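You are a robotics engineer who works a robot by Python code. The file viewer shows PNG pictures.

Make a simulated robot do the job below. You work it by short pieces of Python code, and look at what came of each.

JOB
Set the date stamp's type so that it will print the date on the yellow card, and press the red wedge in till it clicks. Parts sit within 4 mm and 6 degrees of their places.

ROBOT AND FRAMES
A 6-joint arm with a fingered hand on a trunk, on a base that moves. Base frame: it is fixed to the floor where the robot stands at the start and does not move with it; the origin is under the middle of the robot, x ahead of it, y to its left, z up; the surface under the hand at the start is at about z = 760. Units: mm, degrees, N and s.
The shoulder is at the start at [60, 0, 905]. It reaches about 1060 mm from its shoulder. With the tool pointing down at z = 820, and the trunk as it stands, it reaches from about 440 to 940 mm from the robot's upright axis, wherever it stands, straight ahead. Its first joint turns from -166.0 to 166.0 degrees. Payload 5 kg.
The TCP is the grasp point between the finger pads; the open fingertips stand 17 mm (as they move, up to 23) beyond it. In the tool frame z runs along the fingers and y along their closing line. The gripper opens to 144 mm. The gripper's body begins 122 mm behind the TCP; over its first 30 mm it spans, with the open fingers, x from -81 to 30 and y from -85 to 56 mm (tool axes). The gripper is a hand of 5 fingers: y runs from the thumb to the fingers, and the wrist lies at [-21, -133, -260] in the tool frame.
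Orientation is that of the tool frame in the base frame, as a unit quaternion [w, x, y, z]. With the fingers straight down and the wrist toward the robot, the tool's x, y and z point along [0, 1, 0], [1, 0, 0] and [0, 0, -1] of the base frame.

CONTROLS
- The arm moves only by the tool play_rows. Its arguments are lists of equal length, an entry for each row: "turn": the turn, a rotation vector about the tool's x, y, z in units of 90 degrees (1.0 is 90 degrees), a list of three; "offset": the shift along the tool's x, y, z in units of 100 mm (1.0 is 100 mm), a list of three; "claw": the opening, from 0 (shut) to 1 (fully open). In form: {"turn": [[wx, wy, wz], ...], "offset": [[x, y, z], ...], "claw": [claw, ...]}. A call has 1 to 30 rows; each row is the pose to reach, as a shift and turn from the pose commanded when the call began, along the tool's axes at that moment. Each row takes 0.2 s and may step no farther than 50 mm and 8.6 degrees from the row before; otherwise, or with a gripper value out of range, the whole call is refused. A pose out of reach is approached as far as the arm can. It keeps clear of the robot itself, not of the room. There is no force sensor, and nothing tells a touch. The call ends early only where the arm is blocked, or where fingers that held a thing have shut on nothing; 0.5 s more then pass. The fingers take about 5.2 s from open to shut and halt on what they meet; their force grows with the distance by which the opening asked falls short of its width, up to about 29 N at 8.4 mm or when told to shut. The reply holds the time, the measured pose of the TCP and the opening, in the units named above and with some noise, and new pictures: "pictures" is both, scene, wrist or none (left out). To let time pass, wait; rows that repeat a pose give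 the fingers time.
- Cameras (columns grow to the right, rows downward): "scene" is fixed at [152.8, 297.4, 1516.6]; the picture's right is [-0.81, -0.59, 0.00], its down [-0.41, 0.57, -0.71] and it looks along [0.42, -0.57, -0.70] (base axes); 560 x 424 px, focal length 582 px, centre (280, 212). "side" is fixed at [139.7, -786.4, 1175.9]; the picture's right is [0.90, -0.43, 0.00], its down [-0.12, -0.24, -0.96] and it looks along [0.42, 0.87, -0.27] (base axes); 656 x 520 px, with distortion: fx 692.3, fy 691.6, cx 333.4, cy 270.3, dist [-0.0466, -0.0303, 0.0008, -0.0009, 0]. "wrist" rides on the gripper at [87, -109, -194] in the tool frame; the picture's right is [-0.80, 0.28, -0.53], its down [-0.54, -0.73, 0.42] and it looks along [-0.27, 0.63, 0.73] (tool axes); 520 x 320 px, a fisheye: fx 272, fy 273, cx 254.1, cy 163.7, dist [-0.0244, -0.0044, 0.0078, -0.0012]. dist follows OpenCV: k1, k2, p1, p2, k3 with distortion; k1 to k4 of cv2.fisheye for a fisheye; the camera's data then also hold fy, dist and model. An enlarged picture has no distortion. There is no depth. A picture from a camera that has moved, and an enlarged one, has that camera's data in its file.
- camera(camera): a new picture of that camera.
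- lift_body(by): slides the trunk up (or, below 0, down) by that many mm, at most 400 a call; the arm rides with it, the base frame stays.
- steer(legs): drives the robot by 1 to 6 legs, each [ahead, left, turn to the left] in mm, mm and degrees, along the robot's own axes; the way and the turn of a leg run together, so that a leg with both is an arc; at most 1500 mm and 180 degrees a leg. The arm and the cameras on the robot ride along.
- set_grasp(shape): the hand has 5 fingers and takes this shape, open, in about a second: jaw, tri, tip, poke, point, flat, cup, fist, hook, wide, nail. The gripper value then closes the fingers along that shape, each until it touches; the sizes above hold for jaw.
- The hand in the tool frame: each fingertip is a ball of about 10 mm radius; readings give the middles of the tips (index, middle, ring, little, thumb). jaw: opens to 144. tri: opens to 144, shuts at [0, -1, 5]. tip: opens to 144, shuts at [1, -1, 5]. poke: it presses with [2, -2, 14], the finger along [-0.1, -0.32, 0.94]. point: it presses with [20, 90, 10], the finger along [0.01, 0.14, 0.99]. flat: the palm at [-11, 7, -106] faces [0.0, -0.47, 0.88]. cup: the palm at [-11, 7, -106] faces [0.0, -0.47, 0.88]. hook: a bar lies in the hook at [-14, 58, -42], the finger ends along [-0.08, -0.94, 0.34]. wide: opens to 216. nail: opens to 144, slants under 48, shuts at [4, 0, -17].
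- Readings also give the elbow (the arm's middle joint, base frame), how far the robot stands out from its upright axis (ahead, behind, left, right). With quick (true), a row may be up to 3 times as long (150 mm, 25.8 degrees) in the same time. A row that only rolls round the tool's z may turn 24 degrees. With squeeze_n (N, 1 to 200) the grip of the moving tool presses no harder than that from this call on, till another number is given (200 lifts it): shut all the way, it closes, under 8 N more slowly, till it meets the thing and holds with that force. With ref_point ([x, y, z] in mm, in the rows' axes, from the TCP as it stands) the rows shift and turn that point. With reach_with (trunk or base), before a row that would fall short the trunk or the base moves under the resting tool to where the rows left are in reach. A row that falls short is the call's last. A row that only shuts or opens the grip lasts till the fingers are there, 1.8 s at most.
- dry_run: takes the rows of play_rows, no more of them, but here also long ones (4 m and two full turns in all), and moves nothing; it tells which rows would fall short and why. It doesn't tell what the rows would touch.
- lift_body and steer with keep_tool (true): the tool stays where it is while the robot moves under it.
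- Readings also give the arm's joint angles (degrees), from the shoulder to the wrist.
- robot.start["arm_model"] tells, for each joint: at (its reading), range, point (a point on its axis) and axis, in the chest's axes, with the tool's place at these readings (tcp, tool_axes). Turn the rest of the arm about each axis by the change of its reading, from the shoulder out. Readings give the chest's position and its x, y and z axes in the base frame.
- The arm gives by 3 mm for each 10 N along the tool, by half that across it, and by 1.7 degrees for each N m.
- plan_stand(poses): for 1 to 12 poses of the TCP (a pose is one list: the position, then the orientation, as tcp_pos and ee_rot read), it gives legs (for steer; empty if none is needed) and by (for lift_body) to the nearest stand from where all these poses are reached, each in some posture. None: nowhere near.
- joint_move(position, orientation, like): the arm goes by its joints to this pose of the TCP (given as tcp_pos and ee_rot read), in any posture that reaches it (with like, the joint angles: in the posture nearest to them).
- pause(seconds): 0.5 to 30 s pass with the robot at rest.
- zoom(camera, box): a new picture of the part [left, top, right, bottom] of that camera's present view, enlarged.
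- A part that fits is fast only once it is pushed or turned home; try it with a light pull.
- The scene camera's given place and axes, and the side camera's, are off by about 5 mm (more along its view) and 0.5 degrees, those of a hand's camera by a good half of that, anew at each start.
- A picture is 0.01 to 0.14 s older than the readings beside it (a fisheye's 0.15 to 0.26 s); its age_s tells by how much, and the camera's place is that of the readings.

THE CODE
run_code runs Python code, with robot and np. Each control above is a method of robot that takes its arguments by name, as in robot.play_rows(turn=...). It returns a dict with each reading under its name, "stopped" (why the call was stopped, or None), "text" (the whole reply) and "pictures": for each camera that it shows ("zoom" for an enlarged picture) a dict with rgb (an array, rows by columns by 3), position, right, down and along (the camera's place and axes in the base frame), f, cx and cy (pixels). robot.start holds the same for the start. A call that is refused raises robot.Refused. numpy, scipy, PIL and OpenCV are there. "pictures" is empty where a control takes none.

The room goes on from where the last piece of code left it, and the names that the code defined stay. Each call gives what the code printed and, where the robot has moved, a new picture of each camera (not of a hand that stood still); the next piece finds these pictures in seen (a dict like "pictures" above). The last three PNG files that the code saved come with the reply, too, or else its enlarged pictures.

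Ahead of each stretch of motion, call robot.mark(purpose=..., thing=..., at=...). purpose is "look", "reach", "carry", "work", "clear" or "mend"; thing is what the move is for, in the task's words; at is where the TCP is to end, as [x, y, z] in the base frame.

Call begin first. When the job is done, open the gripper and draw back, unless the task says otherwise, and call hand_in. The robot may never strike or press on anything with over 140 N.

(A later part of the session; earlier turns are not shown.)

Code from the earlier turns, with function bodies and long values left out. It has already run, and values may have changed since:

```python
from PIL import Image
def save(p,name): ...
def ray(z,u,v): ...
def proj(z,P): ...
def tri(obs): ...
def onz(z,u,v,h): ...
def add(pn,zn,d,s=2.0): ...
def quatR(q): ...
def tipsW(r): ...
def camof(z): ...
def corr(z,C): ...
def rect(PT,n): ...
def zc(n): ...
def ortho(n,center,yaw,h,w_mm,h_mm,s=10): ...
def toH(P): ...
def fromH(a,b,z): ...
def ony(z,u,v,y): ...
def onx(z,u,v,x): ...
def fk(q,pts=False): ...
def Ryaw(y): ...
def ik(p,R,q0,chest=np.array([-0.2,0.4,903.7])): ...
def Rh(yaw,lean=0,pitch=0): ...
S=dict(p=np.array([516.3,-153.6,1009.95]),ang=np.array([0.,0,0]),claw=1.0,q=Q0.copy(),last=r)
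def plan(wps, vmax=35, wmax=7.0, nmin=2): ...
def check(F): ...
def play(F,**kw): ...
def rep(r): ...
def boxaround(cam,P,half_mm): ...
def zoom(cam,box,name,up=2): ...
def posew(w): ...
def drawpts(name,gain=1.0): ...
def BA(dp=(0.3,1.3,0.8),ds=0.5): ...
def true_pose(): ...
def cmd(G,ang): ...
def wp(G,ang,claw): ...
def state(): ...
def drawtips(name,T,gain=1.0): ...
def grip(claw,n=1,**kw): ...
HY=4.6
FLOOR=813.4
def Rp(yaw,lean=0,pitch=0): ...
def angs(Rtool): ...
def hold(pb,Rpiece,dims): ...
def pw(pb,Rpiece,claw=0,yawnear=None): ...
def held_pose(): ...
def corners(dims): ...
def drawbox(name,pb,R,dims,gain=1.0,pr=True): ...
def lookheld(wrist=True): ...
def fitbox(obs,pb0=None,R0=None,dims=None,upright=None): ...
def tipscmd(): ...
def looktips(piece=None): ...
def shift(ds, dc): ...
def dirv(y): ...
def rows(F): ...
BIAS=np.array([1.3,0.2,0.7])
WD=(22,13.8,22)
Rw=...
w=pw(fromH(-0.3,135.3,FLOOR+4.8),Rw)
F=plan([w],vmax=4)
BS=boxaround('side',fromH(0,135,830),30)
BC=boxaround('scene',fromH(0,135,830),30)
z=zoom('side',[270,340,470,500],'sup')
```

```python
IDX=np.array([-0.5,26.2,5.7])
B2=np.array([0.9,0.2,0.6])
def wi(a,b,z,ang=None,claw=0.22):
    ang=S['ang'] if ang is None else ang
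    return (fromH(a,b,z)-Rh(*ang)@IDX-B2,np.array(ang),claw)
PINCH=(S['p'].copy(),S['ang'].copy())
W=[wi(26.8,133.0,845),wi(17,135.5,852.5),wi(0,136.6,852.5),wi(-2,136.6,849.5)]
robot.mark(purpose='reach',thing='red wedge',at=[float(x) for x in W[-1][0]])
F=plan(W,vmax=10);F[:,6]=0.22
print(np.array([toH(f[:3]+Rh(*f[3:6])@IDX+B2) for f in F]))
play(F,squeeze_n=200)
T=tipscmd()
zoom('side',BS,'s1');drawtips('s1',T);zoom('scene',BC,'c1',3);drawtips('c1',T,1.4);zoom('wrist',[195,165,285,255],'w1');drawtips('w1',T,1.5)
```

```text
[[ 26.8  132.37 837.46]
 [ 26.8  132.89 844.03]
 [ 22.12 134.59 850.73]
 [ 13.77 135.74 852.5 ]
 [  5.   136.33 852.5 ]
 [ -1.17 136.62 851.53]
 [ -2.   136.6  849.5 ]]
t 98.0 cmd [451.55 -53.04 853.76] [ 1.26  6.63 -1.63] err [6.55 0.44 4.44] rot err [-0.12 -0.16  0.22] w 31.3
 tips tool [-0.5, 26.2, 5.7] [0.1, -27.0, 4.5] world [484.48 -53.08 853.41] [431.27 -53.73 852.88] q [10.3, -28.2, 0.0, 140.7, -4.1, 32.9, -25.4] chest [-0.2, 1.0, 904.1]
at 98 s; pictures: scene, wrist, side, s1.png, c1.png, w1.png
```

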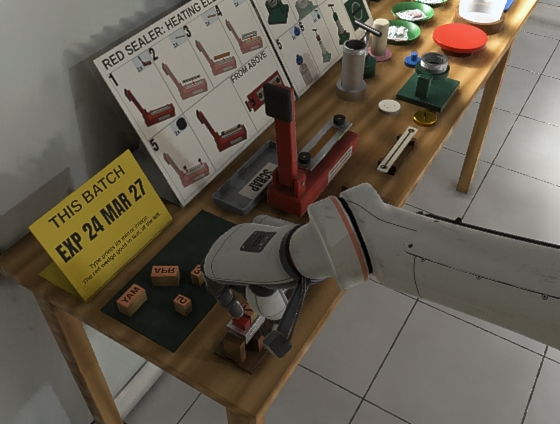

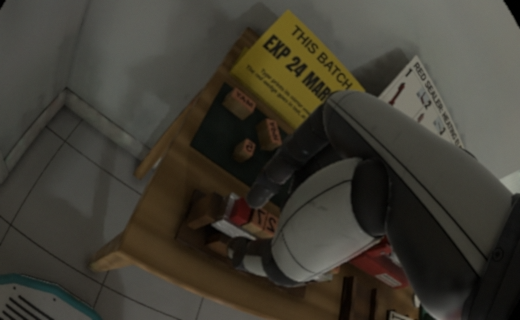

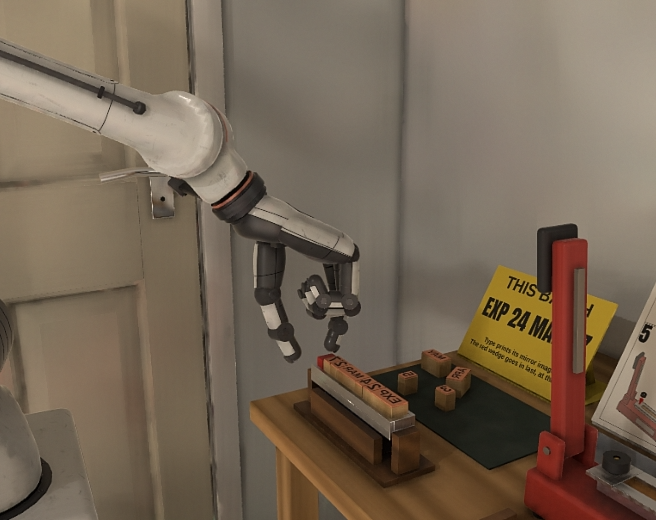

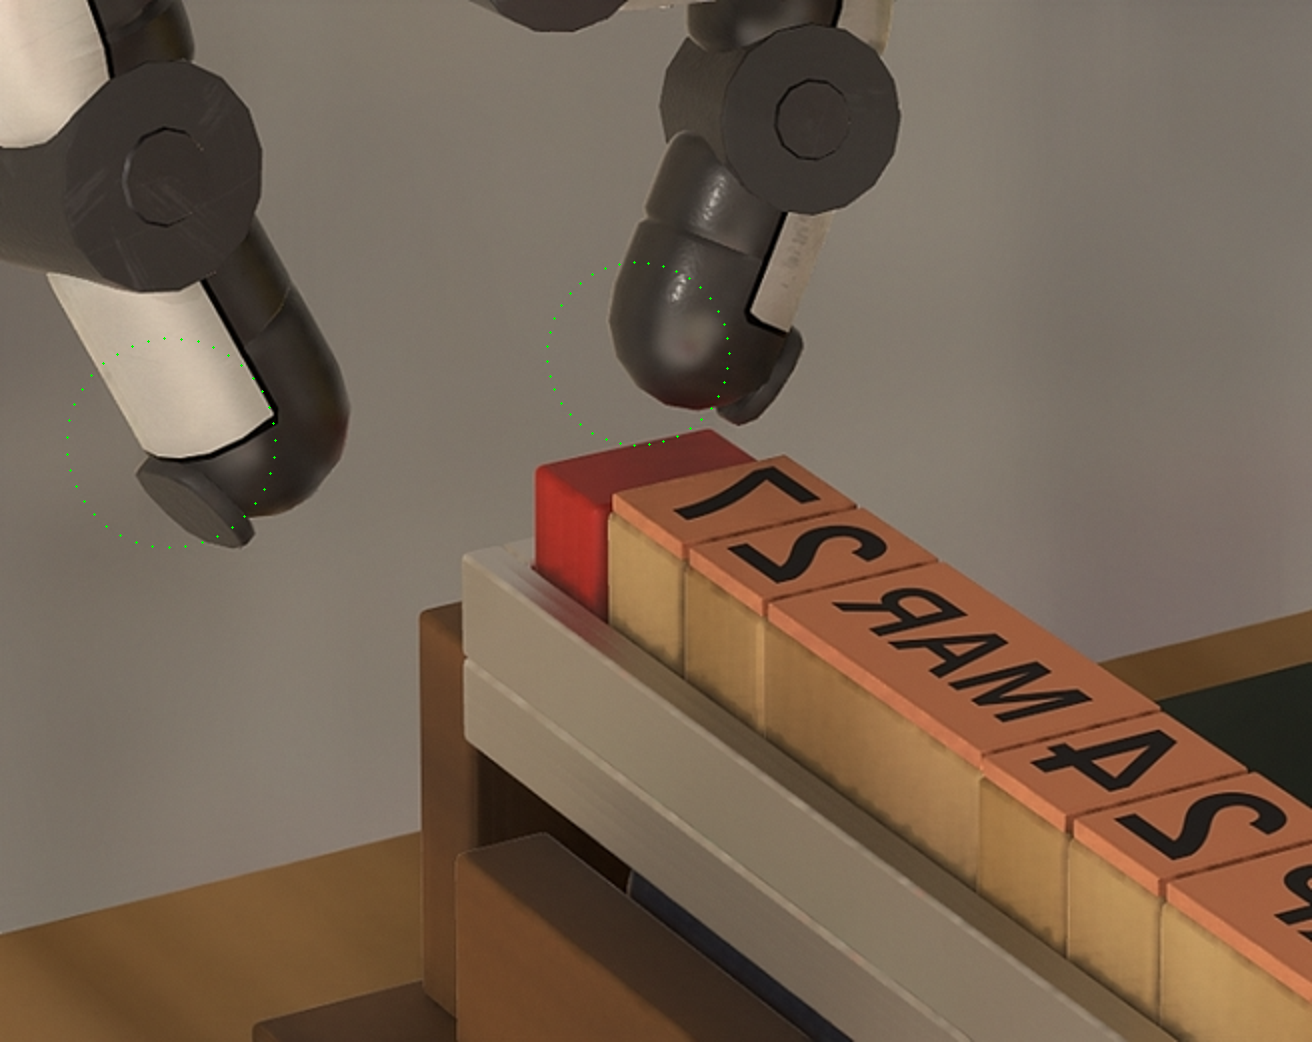

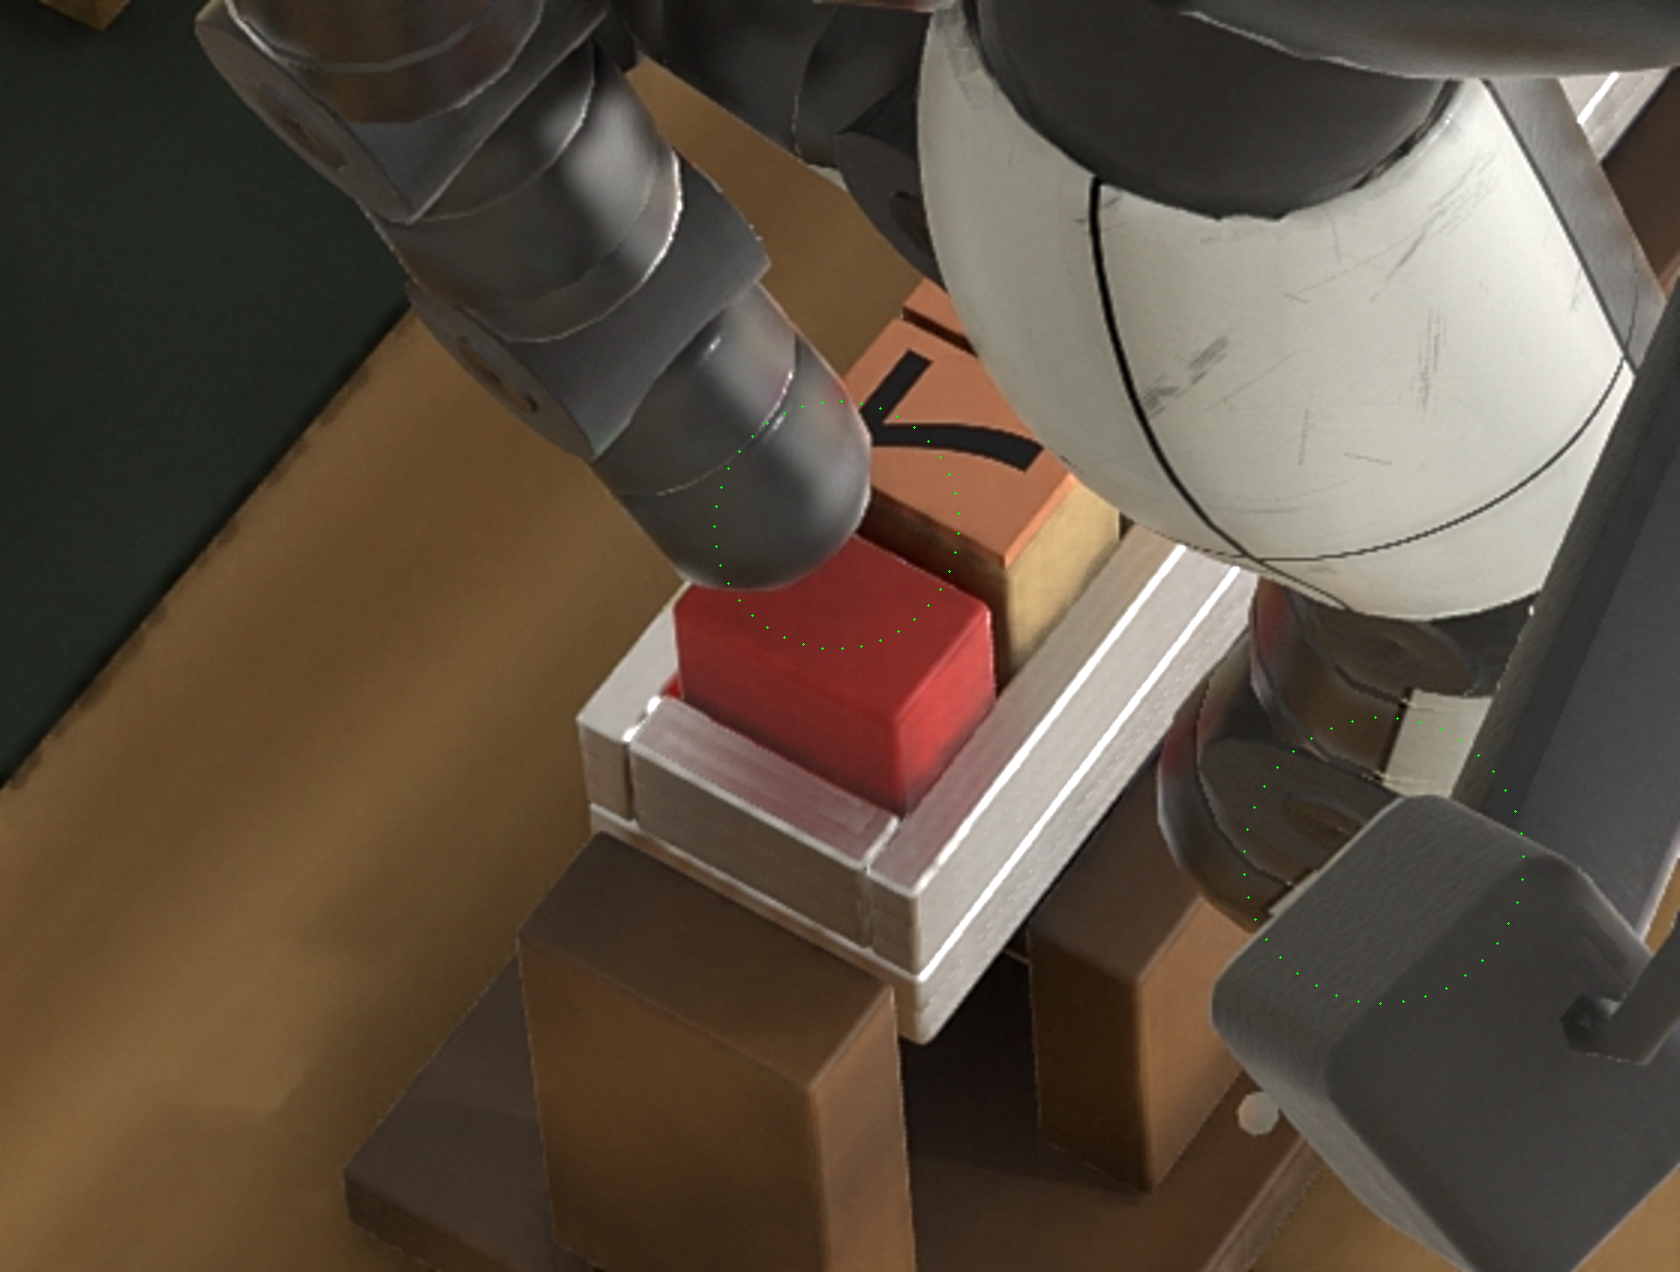

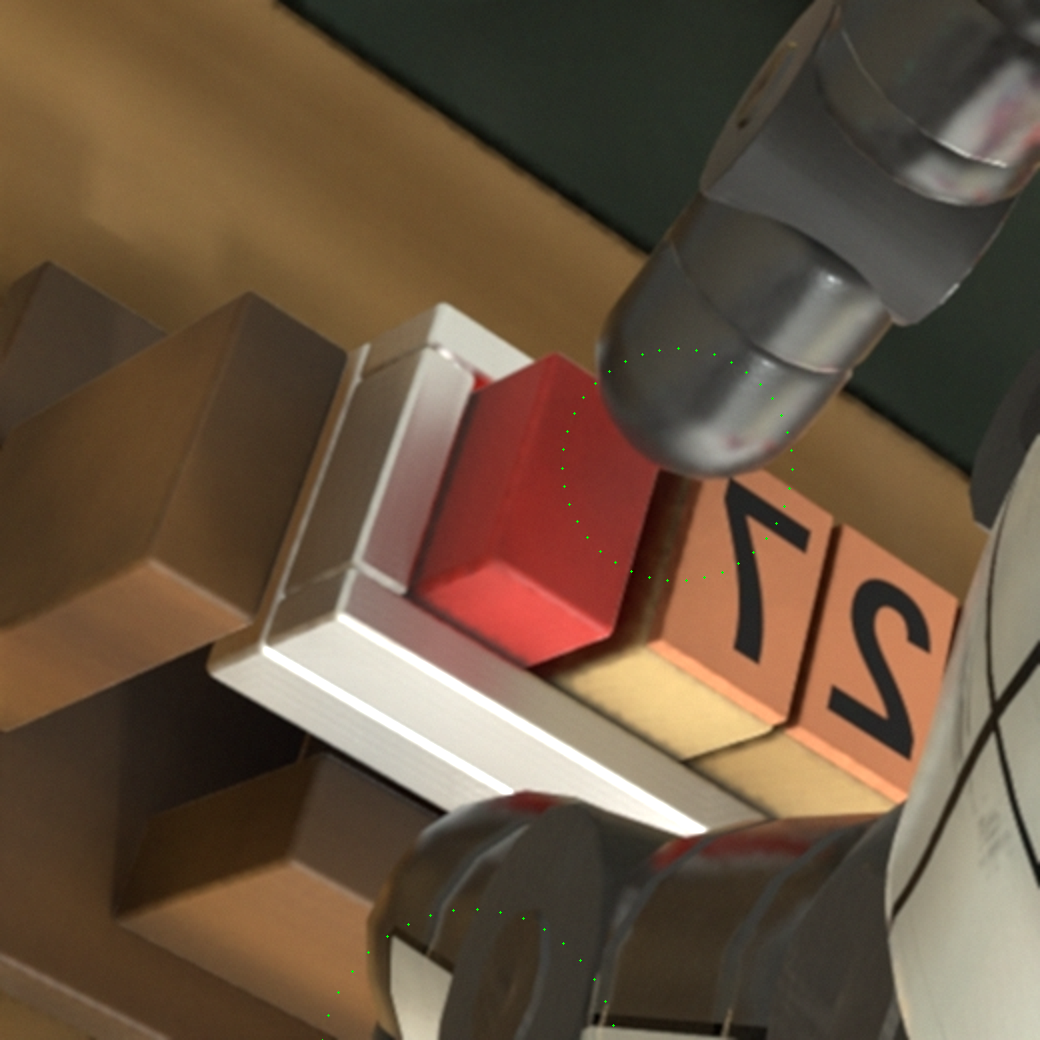

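```python
print(S['last']['text'])
am=robot.start['arm_model'];print(am if not isinstance(am,dict) else {k:v for k,v in am.items()})
print(state())
```

```text
t: 98.0
tcp_pos: [458.1, -52.6, 858.2]
ee_rot: [0.053, 0.697, 0.714, -0.03]
gripper_width: 31.3
shape: tip
fingertips: [[-0.5, 26.2, 5.7], [-12.4, -4.9, -68.2], [-35.3, -9.6, -78.9], [-50.9, -11.1, -88.1], [0.1, -27.0, 4.5]]
joint angles: [10.3, -28.2, 0.0, 140.7, -4.1, 32.9, -25.4]
elbow: [-69.0, 24.5, 1234.9]
out of reach, approached as far as the arm can: row 6 (row 6: the arm would meet the robot's body; short by 7.0 mm and 0.0 degrees)
joints allow a turn about the tool's z of: [0.0, 0.0]
trunk travel left (down, up): [-314.0, 276.0]
robot x, y, heading: [4.4, 1.1, 0.1]
stands out: [520.0, 319.0, 319.0, 319.0]
chest position: [-0.2, 1.0, 904.1]
chest axes: [[1.0, 0.0, 0.0], [0.0, 1.0, -0.0003], [0.0, 0.0003, 1.0]]
{'at': [28.46, -13.6, 0.0, 107.31, 3.28, 63.92, -53.04], 'range': [[-164.0, 164.0], [-84.0, 118.0], [0.0, 0.0], [2.0, 147.0], [-164.0, 164.0], [-164.0, 164.0], [-172.0, 172.0]], 'point': [[59.7, 0.0, -171.4], [59.6, -0.1, 0.3], [37.7, 11.8, 103.4], [19.9, 21.4, 353.3], [137.3, -42.2, 383.9], [382.0, -174.9, 365.8], [424.2, -174.9, 310.0]], 'axis': [[0.0004, 0.0001, -1.0], [0.4766, 0.8791, 0.0002], [0.0, 0.0, 0.0], [0.4766, 0.8791, 0.0002], [0.8773, -0.4756, -0.0645], [0.8536, 0.5206, 0.0173], [0.6021, 0.0, -0.7984]], 'slides': [False, False, False, False, False, False, False], 'tcp': [515.4, -153.6, 105.7], 'tool_axes': [[0.0, 1.0, 0.0], [1.0, 0.0, 0.0004], [0.0004, 0.0, -1.0]]}
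bias now [9.29 0.85 3.76] roterr [-0.04 -0.16  0.17] pinch [461.17 -52.98 852.47] gap 32.9 yaw 0.6 elev 0.6
(array([460.84, -52.19, 857.52]), array([[-0.02,  1.  ,  0.03],
       [ 0.99,  0.02, -0.12],
       [-0.12,  0.03, -0.99]]), array([[487.22, -52.69, 852.73],
       [434.01, -53.28, 852.19]]))
at 98 s; pictures: none, as the robot has not moved
```

```python
R0=Rh(*S['ang'])
def dry(d):
    r=robot.dry_run(turn=[[0,0,0]]*len(d),offset=[(R0.T@np.array(x,float)/100).tolist() for x in d],claw=[0.22]*len(d))
    print(d,'->',r['text'][:400].replace('\n',' | '));return r
dry([[0,0,0]]);dry([[-3,0,0]]);dry([[-10,0,0]]);dry([[0,0,-15]]);dry([[10,0,0],[10,0,-15]]);dry([[22,0,0],[22,0,-20]])
# where the index ball is, from both fixed cameras
```

```text
[[0, 0, 0]] -> every row is in reach | fingertips at the last pose, as now bent (base frame): [[485.0, -53.0, 852.0], [452.0, -57.0, 926.0], [448.0, -78.0, 939.0], [447.0, -93.0, 950.0], [432.0, -54.0, 851.0]]
[[-3, 0, 0]] -> every row is in reach | fingertips at the last pose, as now bent (base frame): [[482.0, -53.0, 852.0], [449.0, -57.0, 926.0], [445.0, -78.0, 939.0], [444.0, -93.0, 950.0], [429.0, -54.0, 851.0]]
[[-10, 0, 0]] -> would fall short: row 1 (row 1: the arm would meet the robot's body; short by 10.0 mm and 0.0 degrees; the last pose is in reach with the trunk moved by 50.0 mm; with reach_with the robot looks for a place from which the rows are in reach) | fingertips at the last pose, as now bent (base frame): [[475.0, -53.0, 852.0], [442.0, -57.0, 926.0], [438.0, -78.0, 939.0], [437.0, -93.0, 950.0], [422.0, -54.
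[[0, 0, -15]] -> every row is in reach | fingertips at the last pose, as now bent (base frame): [[485.0, -53.0, 837.0], [452.0, -57.0, 911.0], [448.0, -78.0, 924.0], [447.0, -93.0, 935.0], [432.0, -54.0, 836.0]]
[[10, 0, 0], [10, 0, -15]] -> every row is in reach | fingertips at the last pose, as now bent (base frame): [[495.0, -53.0, 837.0], [462.0, -57.0, 911.0], [458.0, -78.0, 924.0], [457.0, -93.0, 935.0], [442.0, -54.0, 836.0]]
[[22, 0, 0], [22, 0, -20]] -> every row is in reach | fingertips at the last pose, as now bent (base frame): [[507.0, -53.0, 832.0], [474.0, -57.0, 906.0], [469.0, -78.0, 919.0], [469.0, -93.0, 930.0], [454.0, -54.0, 831.0]]
at 98 s; pictures: scene, wrist, side
```

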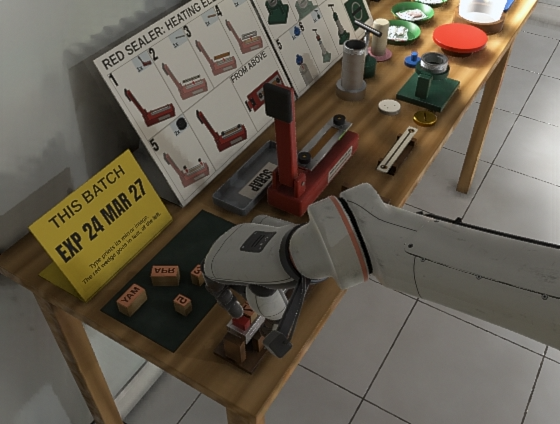

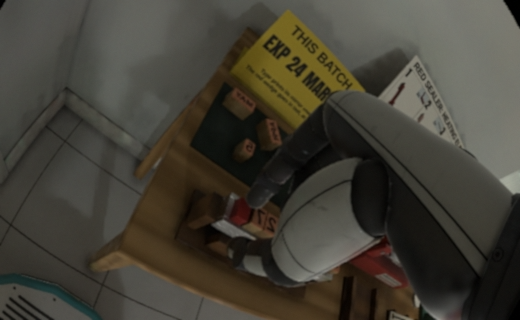

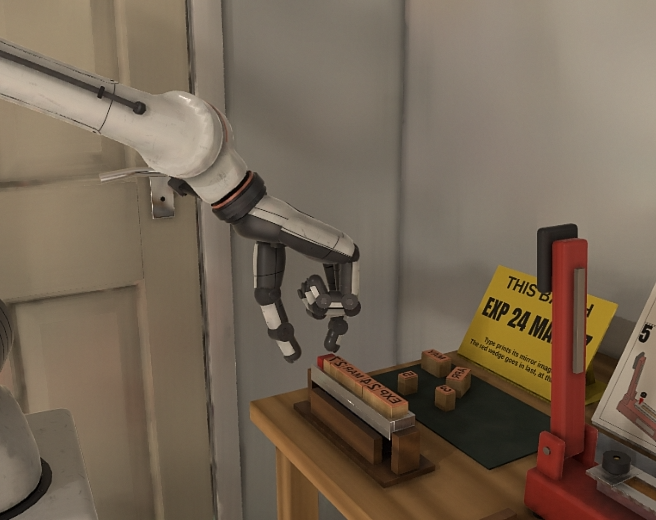

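```python
Pi,e=tri([(zc('s1'),699,320),(zc('c1'),749,468)]);print(Pi,toH(Pi),e)
import re
acc=[]
for k in range(8):
    d=np.ones(3)*(k/8)
    r=robot.dry_run(turn=[[0,0,0]],offset=[(R0.T@d/100).tolist()],claw=[0.22])
    t=np.array(eval(r['text'].split('(base frame):')[1].split('\n')[0]))
    acc.append(t[[0,4]]-d)
tt=np.mean(acc,0);print(tt)
pc=(tt-np.array(S['last']['fingertips'])[[0,4]]@R0.T);print(pc)
S['p']=pc.mean(0)
B2=Pi-(S['p']+R0@IDX);print('B2',B2)
```

```text
[487.01 -52.34 851.72] [  6.25 137.02 851.72] [0.2, 0.2]
[[485.44 -52.56 851.81]
 [432.44 -53.69 851.31]]
[[459.07 -51.99 856.67]
 [459.28 -52.68 856.56]]
B2 [ 1.47  0.57 -0.04]
at 98 s; pictures: scene, wrist, side
```

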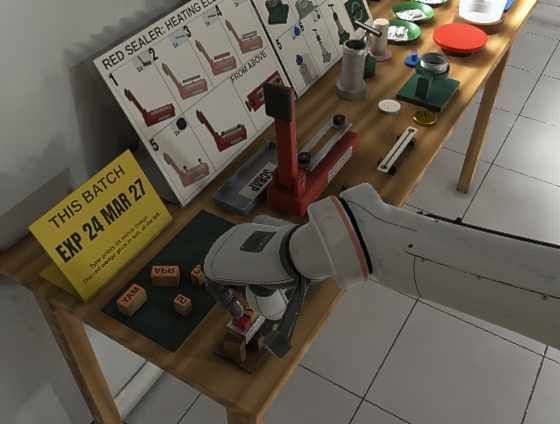

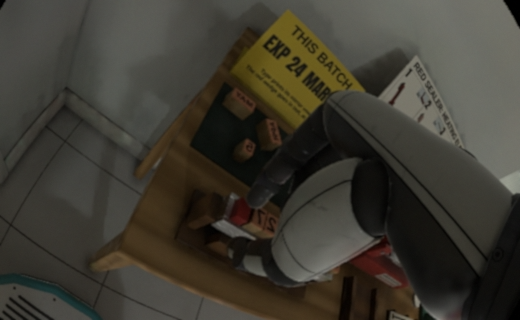

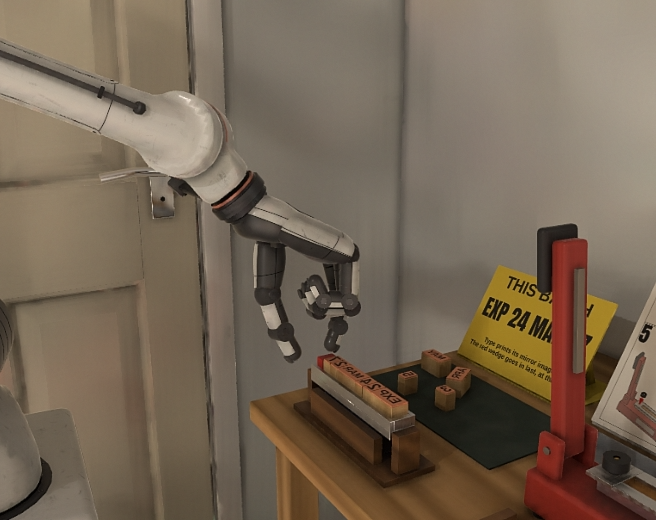

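```python
IDX=np.array([0.2,17.4,5.7])
w=wi(-2.3,136.8,849.8,claw=0.1)
print(w,S['p'])
robot.mark(purpose='reach',thing='red wedge',at=[float(x) for x in w[0]])
F=plan([w],vmax=1.2);F[:,6]=0.1
play(F)
def tipsnow():
    return S['p']+B2+np.array(S['last']['fingertips'])[[0,4]]@Rh(*S['ang']).T
def look3():
    T=tipsnow();print([toH(t) for t in T])
    zoom('side',BS,'s1');drawtips('s1',T);zoom('scene',BC,'c1',3);drawtips('c1',T,1.4);zoom('wrist',[195,170,285,260],'w1');drawtips('w1',T,1.5)
look3()
```

```text
(array([459.48, -53.74, 855.03]), array([ 1.26,  6.63, -1.63]), 0.1) [459.18 -52.33 856.61]
t 99.6 cmd [459.48 -53.74 855.03] [ 1.26  6.63 -1.63] err [ 0.22 -0.76  1.67] rot err [-0.2  -0.08  0.22] w 11.7
 tips tool [1.6, 17.1, 6.0] [-0.6, -17.2, 3.9] world [476.95 -53.18 851.06] [442.65 -56.   852.39] q [10.6, -27.8, 0.0, 140.7, -3.6, 32.6, -26.0] chest [-0.1, 1.0, 904.1]
[array([ -2.51, 138.17, 849.33]), array([-36.91, 138.23, 850.7 ])]
at 100 s; pictures: scene, wrist, side, s1.png, c1.png, w1.png
```

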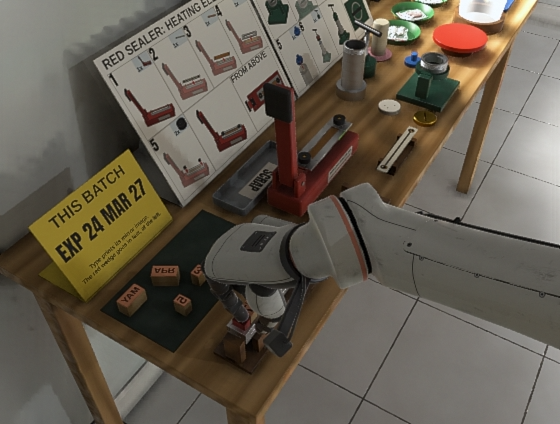

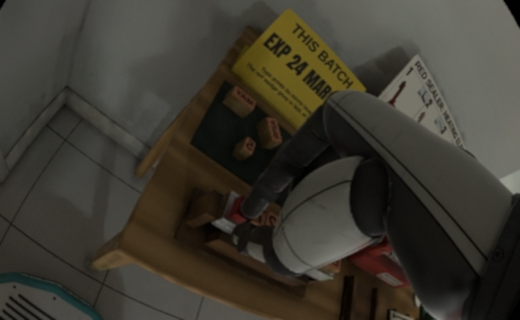

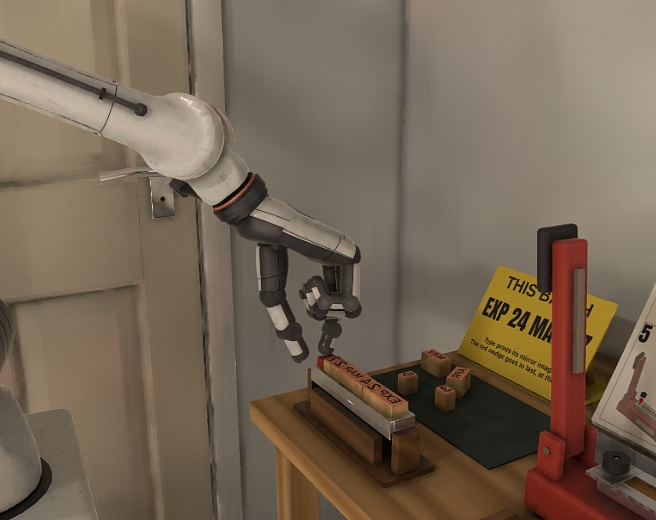

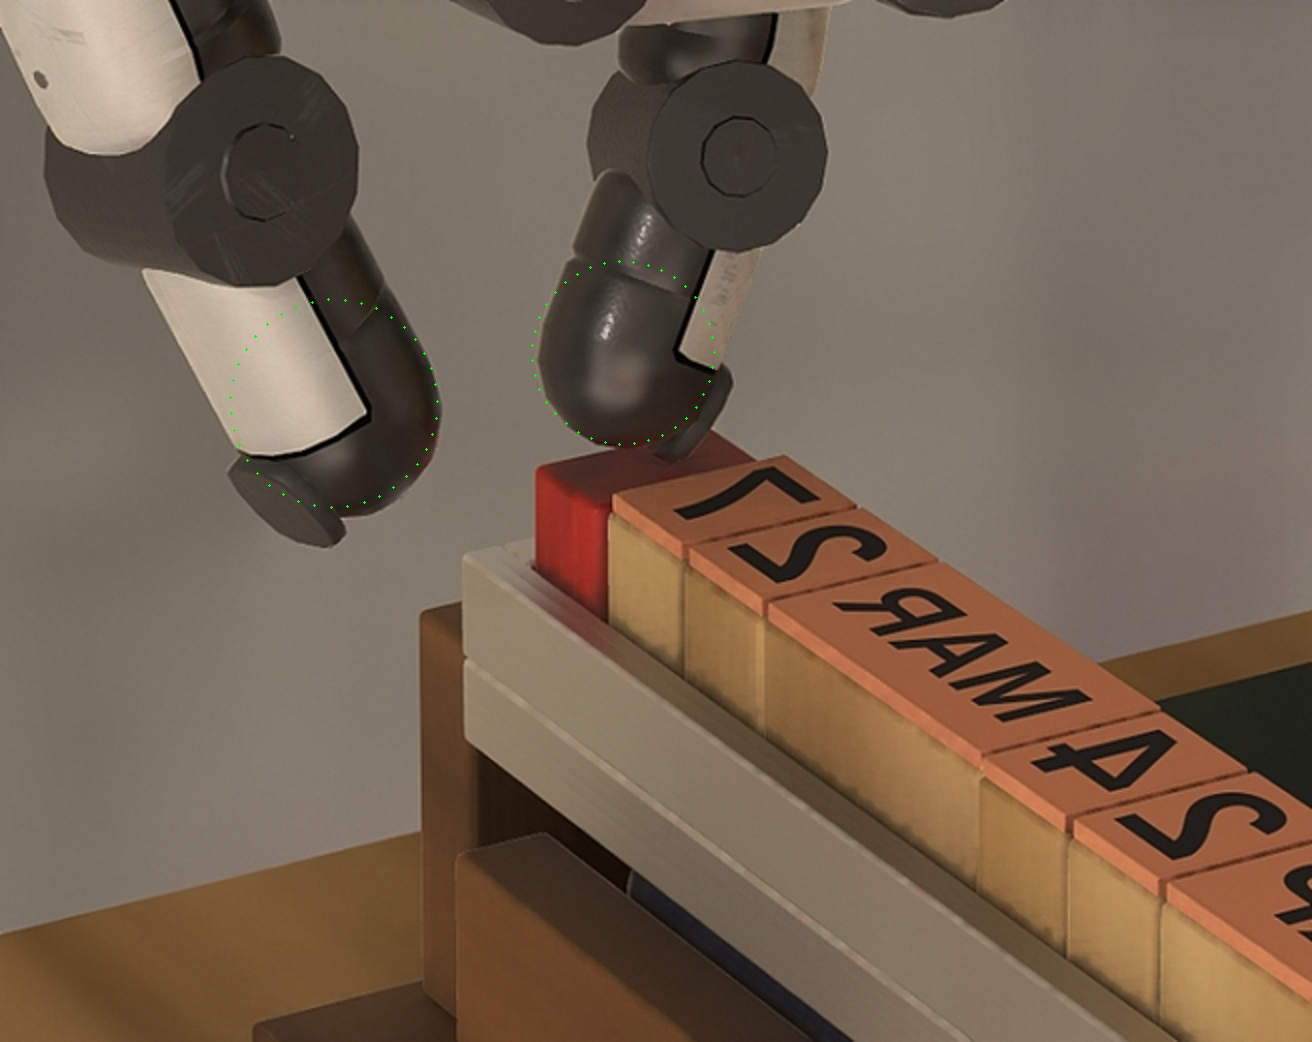

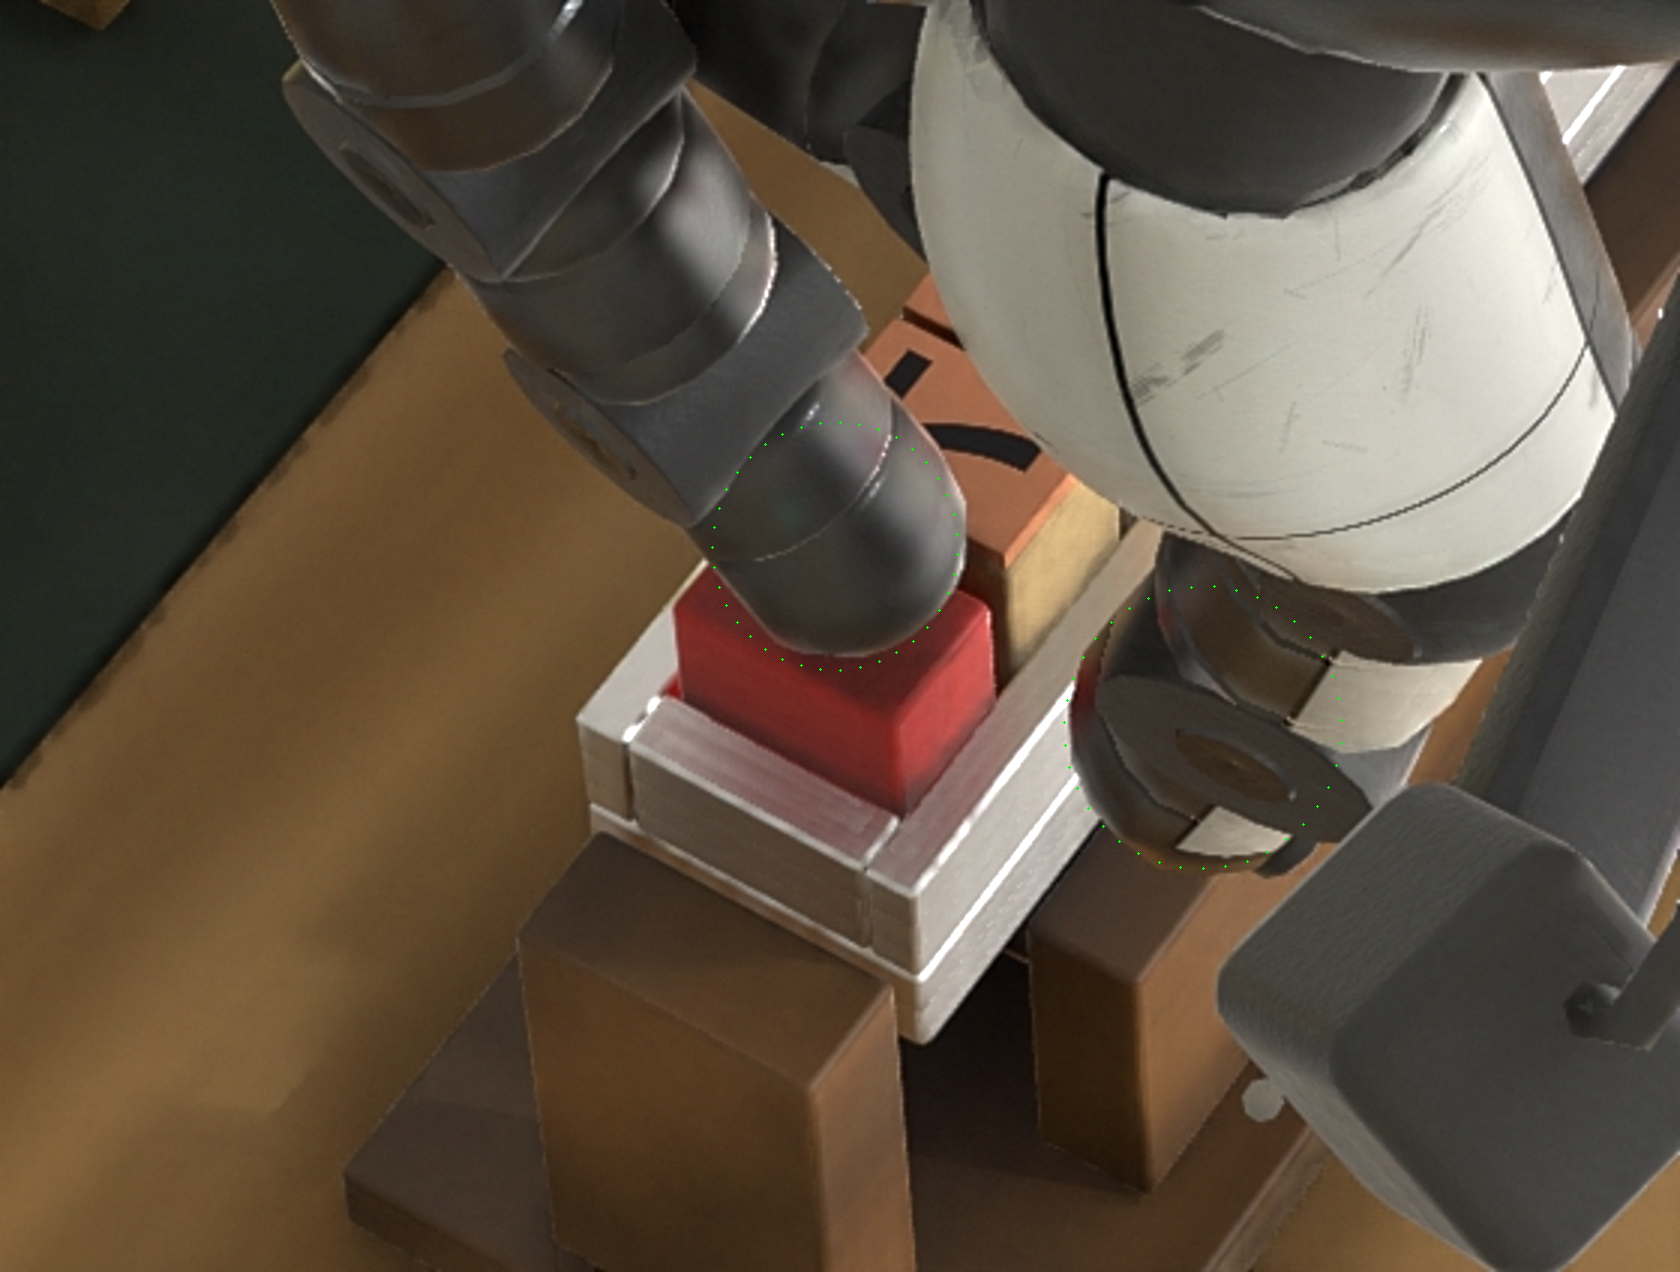

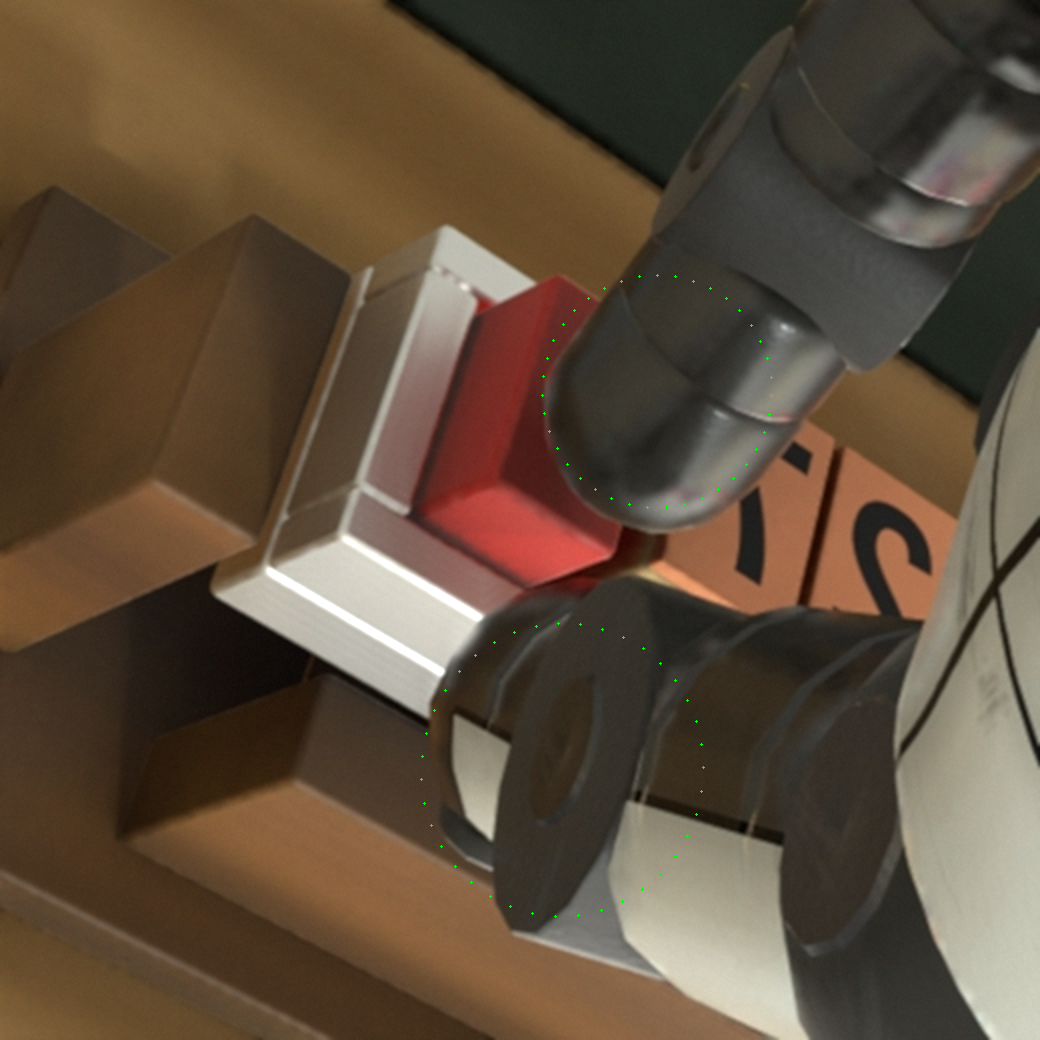

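```python
P_pre=S['p'].copy()
tgt=P_pre+[0,0,-7]
robot.mark(purpose='work',thing='red wedge',at=[float(x) for x in tgt])
F=plan([(tgt,S['ang'],0.1)],vmax=2.5);F[:,6]=0.1
print(robot.dry_run(**rows(F))['text'][:120])
play(F)
look3()
```

```text
every row is in reach
fingertips at the last pose, as now bent (base frame): [[477.0, -53.0, 843.0], [453.0, -58.0, 917.
t 100.7 cmd [459.48 -53.74 848.03] [ 1.26  6.63 -1.63] err [2.12 0.04 5.87] rot err [-0.11 -0.64  0.25] w 12.4
 tips tool [1.7, 16.2, 6.5] [0.6, -18.0, 5.1] world [478.02 -52.34 847.89] [443.82 -54.17 848.06] q [10.7, -27.7, 0.0, 141.2, -2.6, 31.3, -26.2] chest [-0.4, 1.1, 904.4]
[array([ -3.39, 138.26, 841.8 ]), array([-37.61, 139.33, 842.34])]
at 101 s; pictures: scene, wrist, side, s1.png, c1.png, w1.png
```

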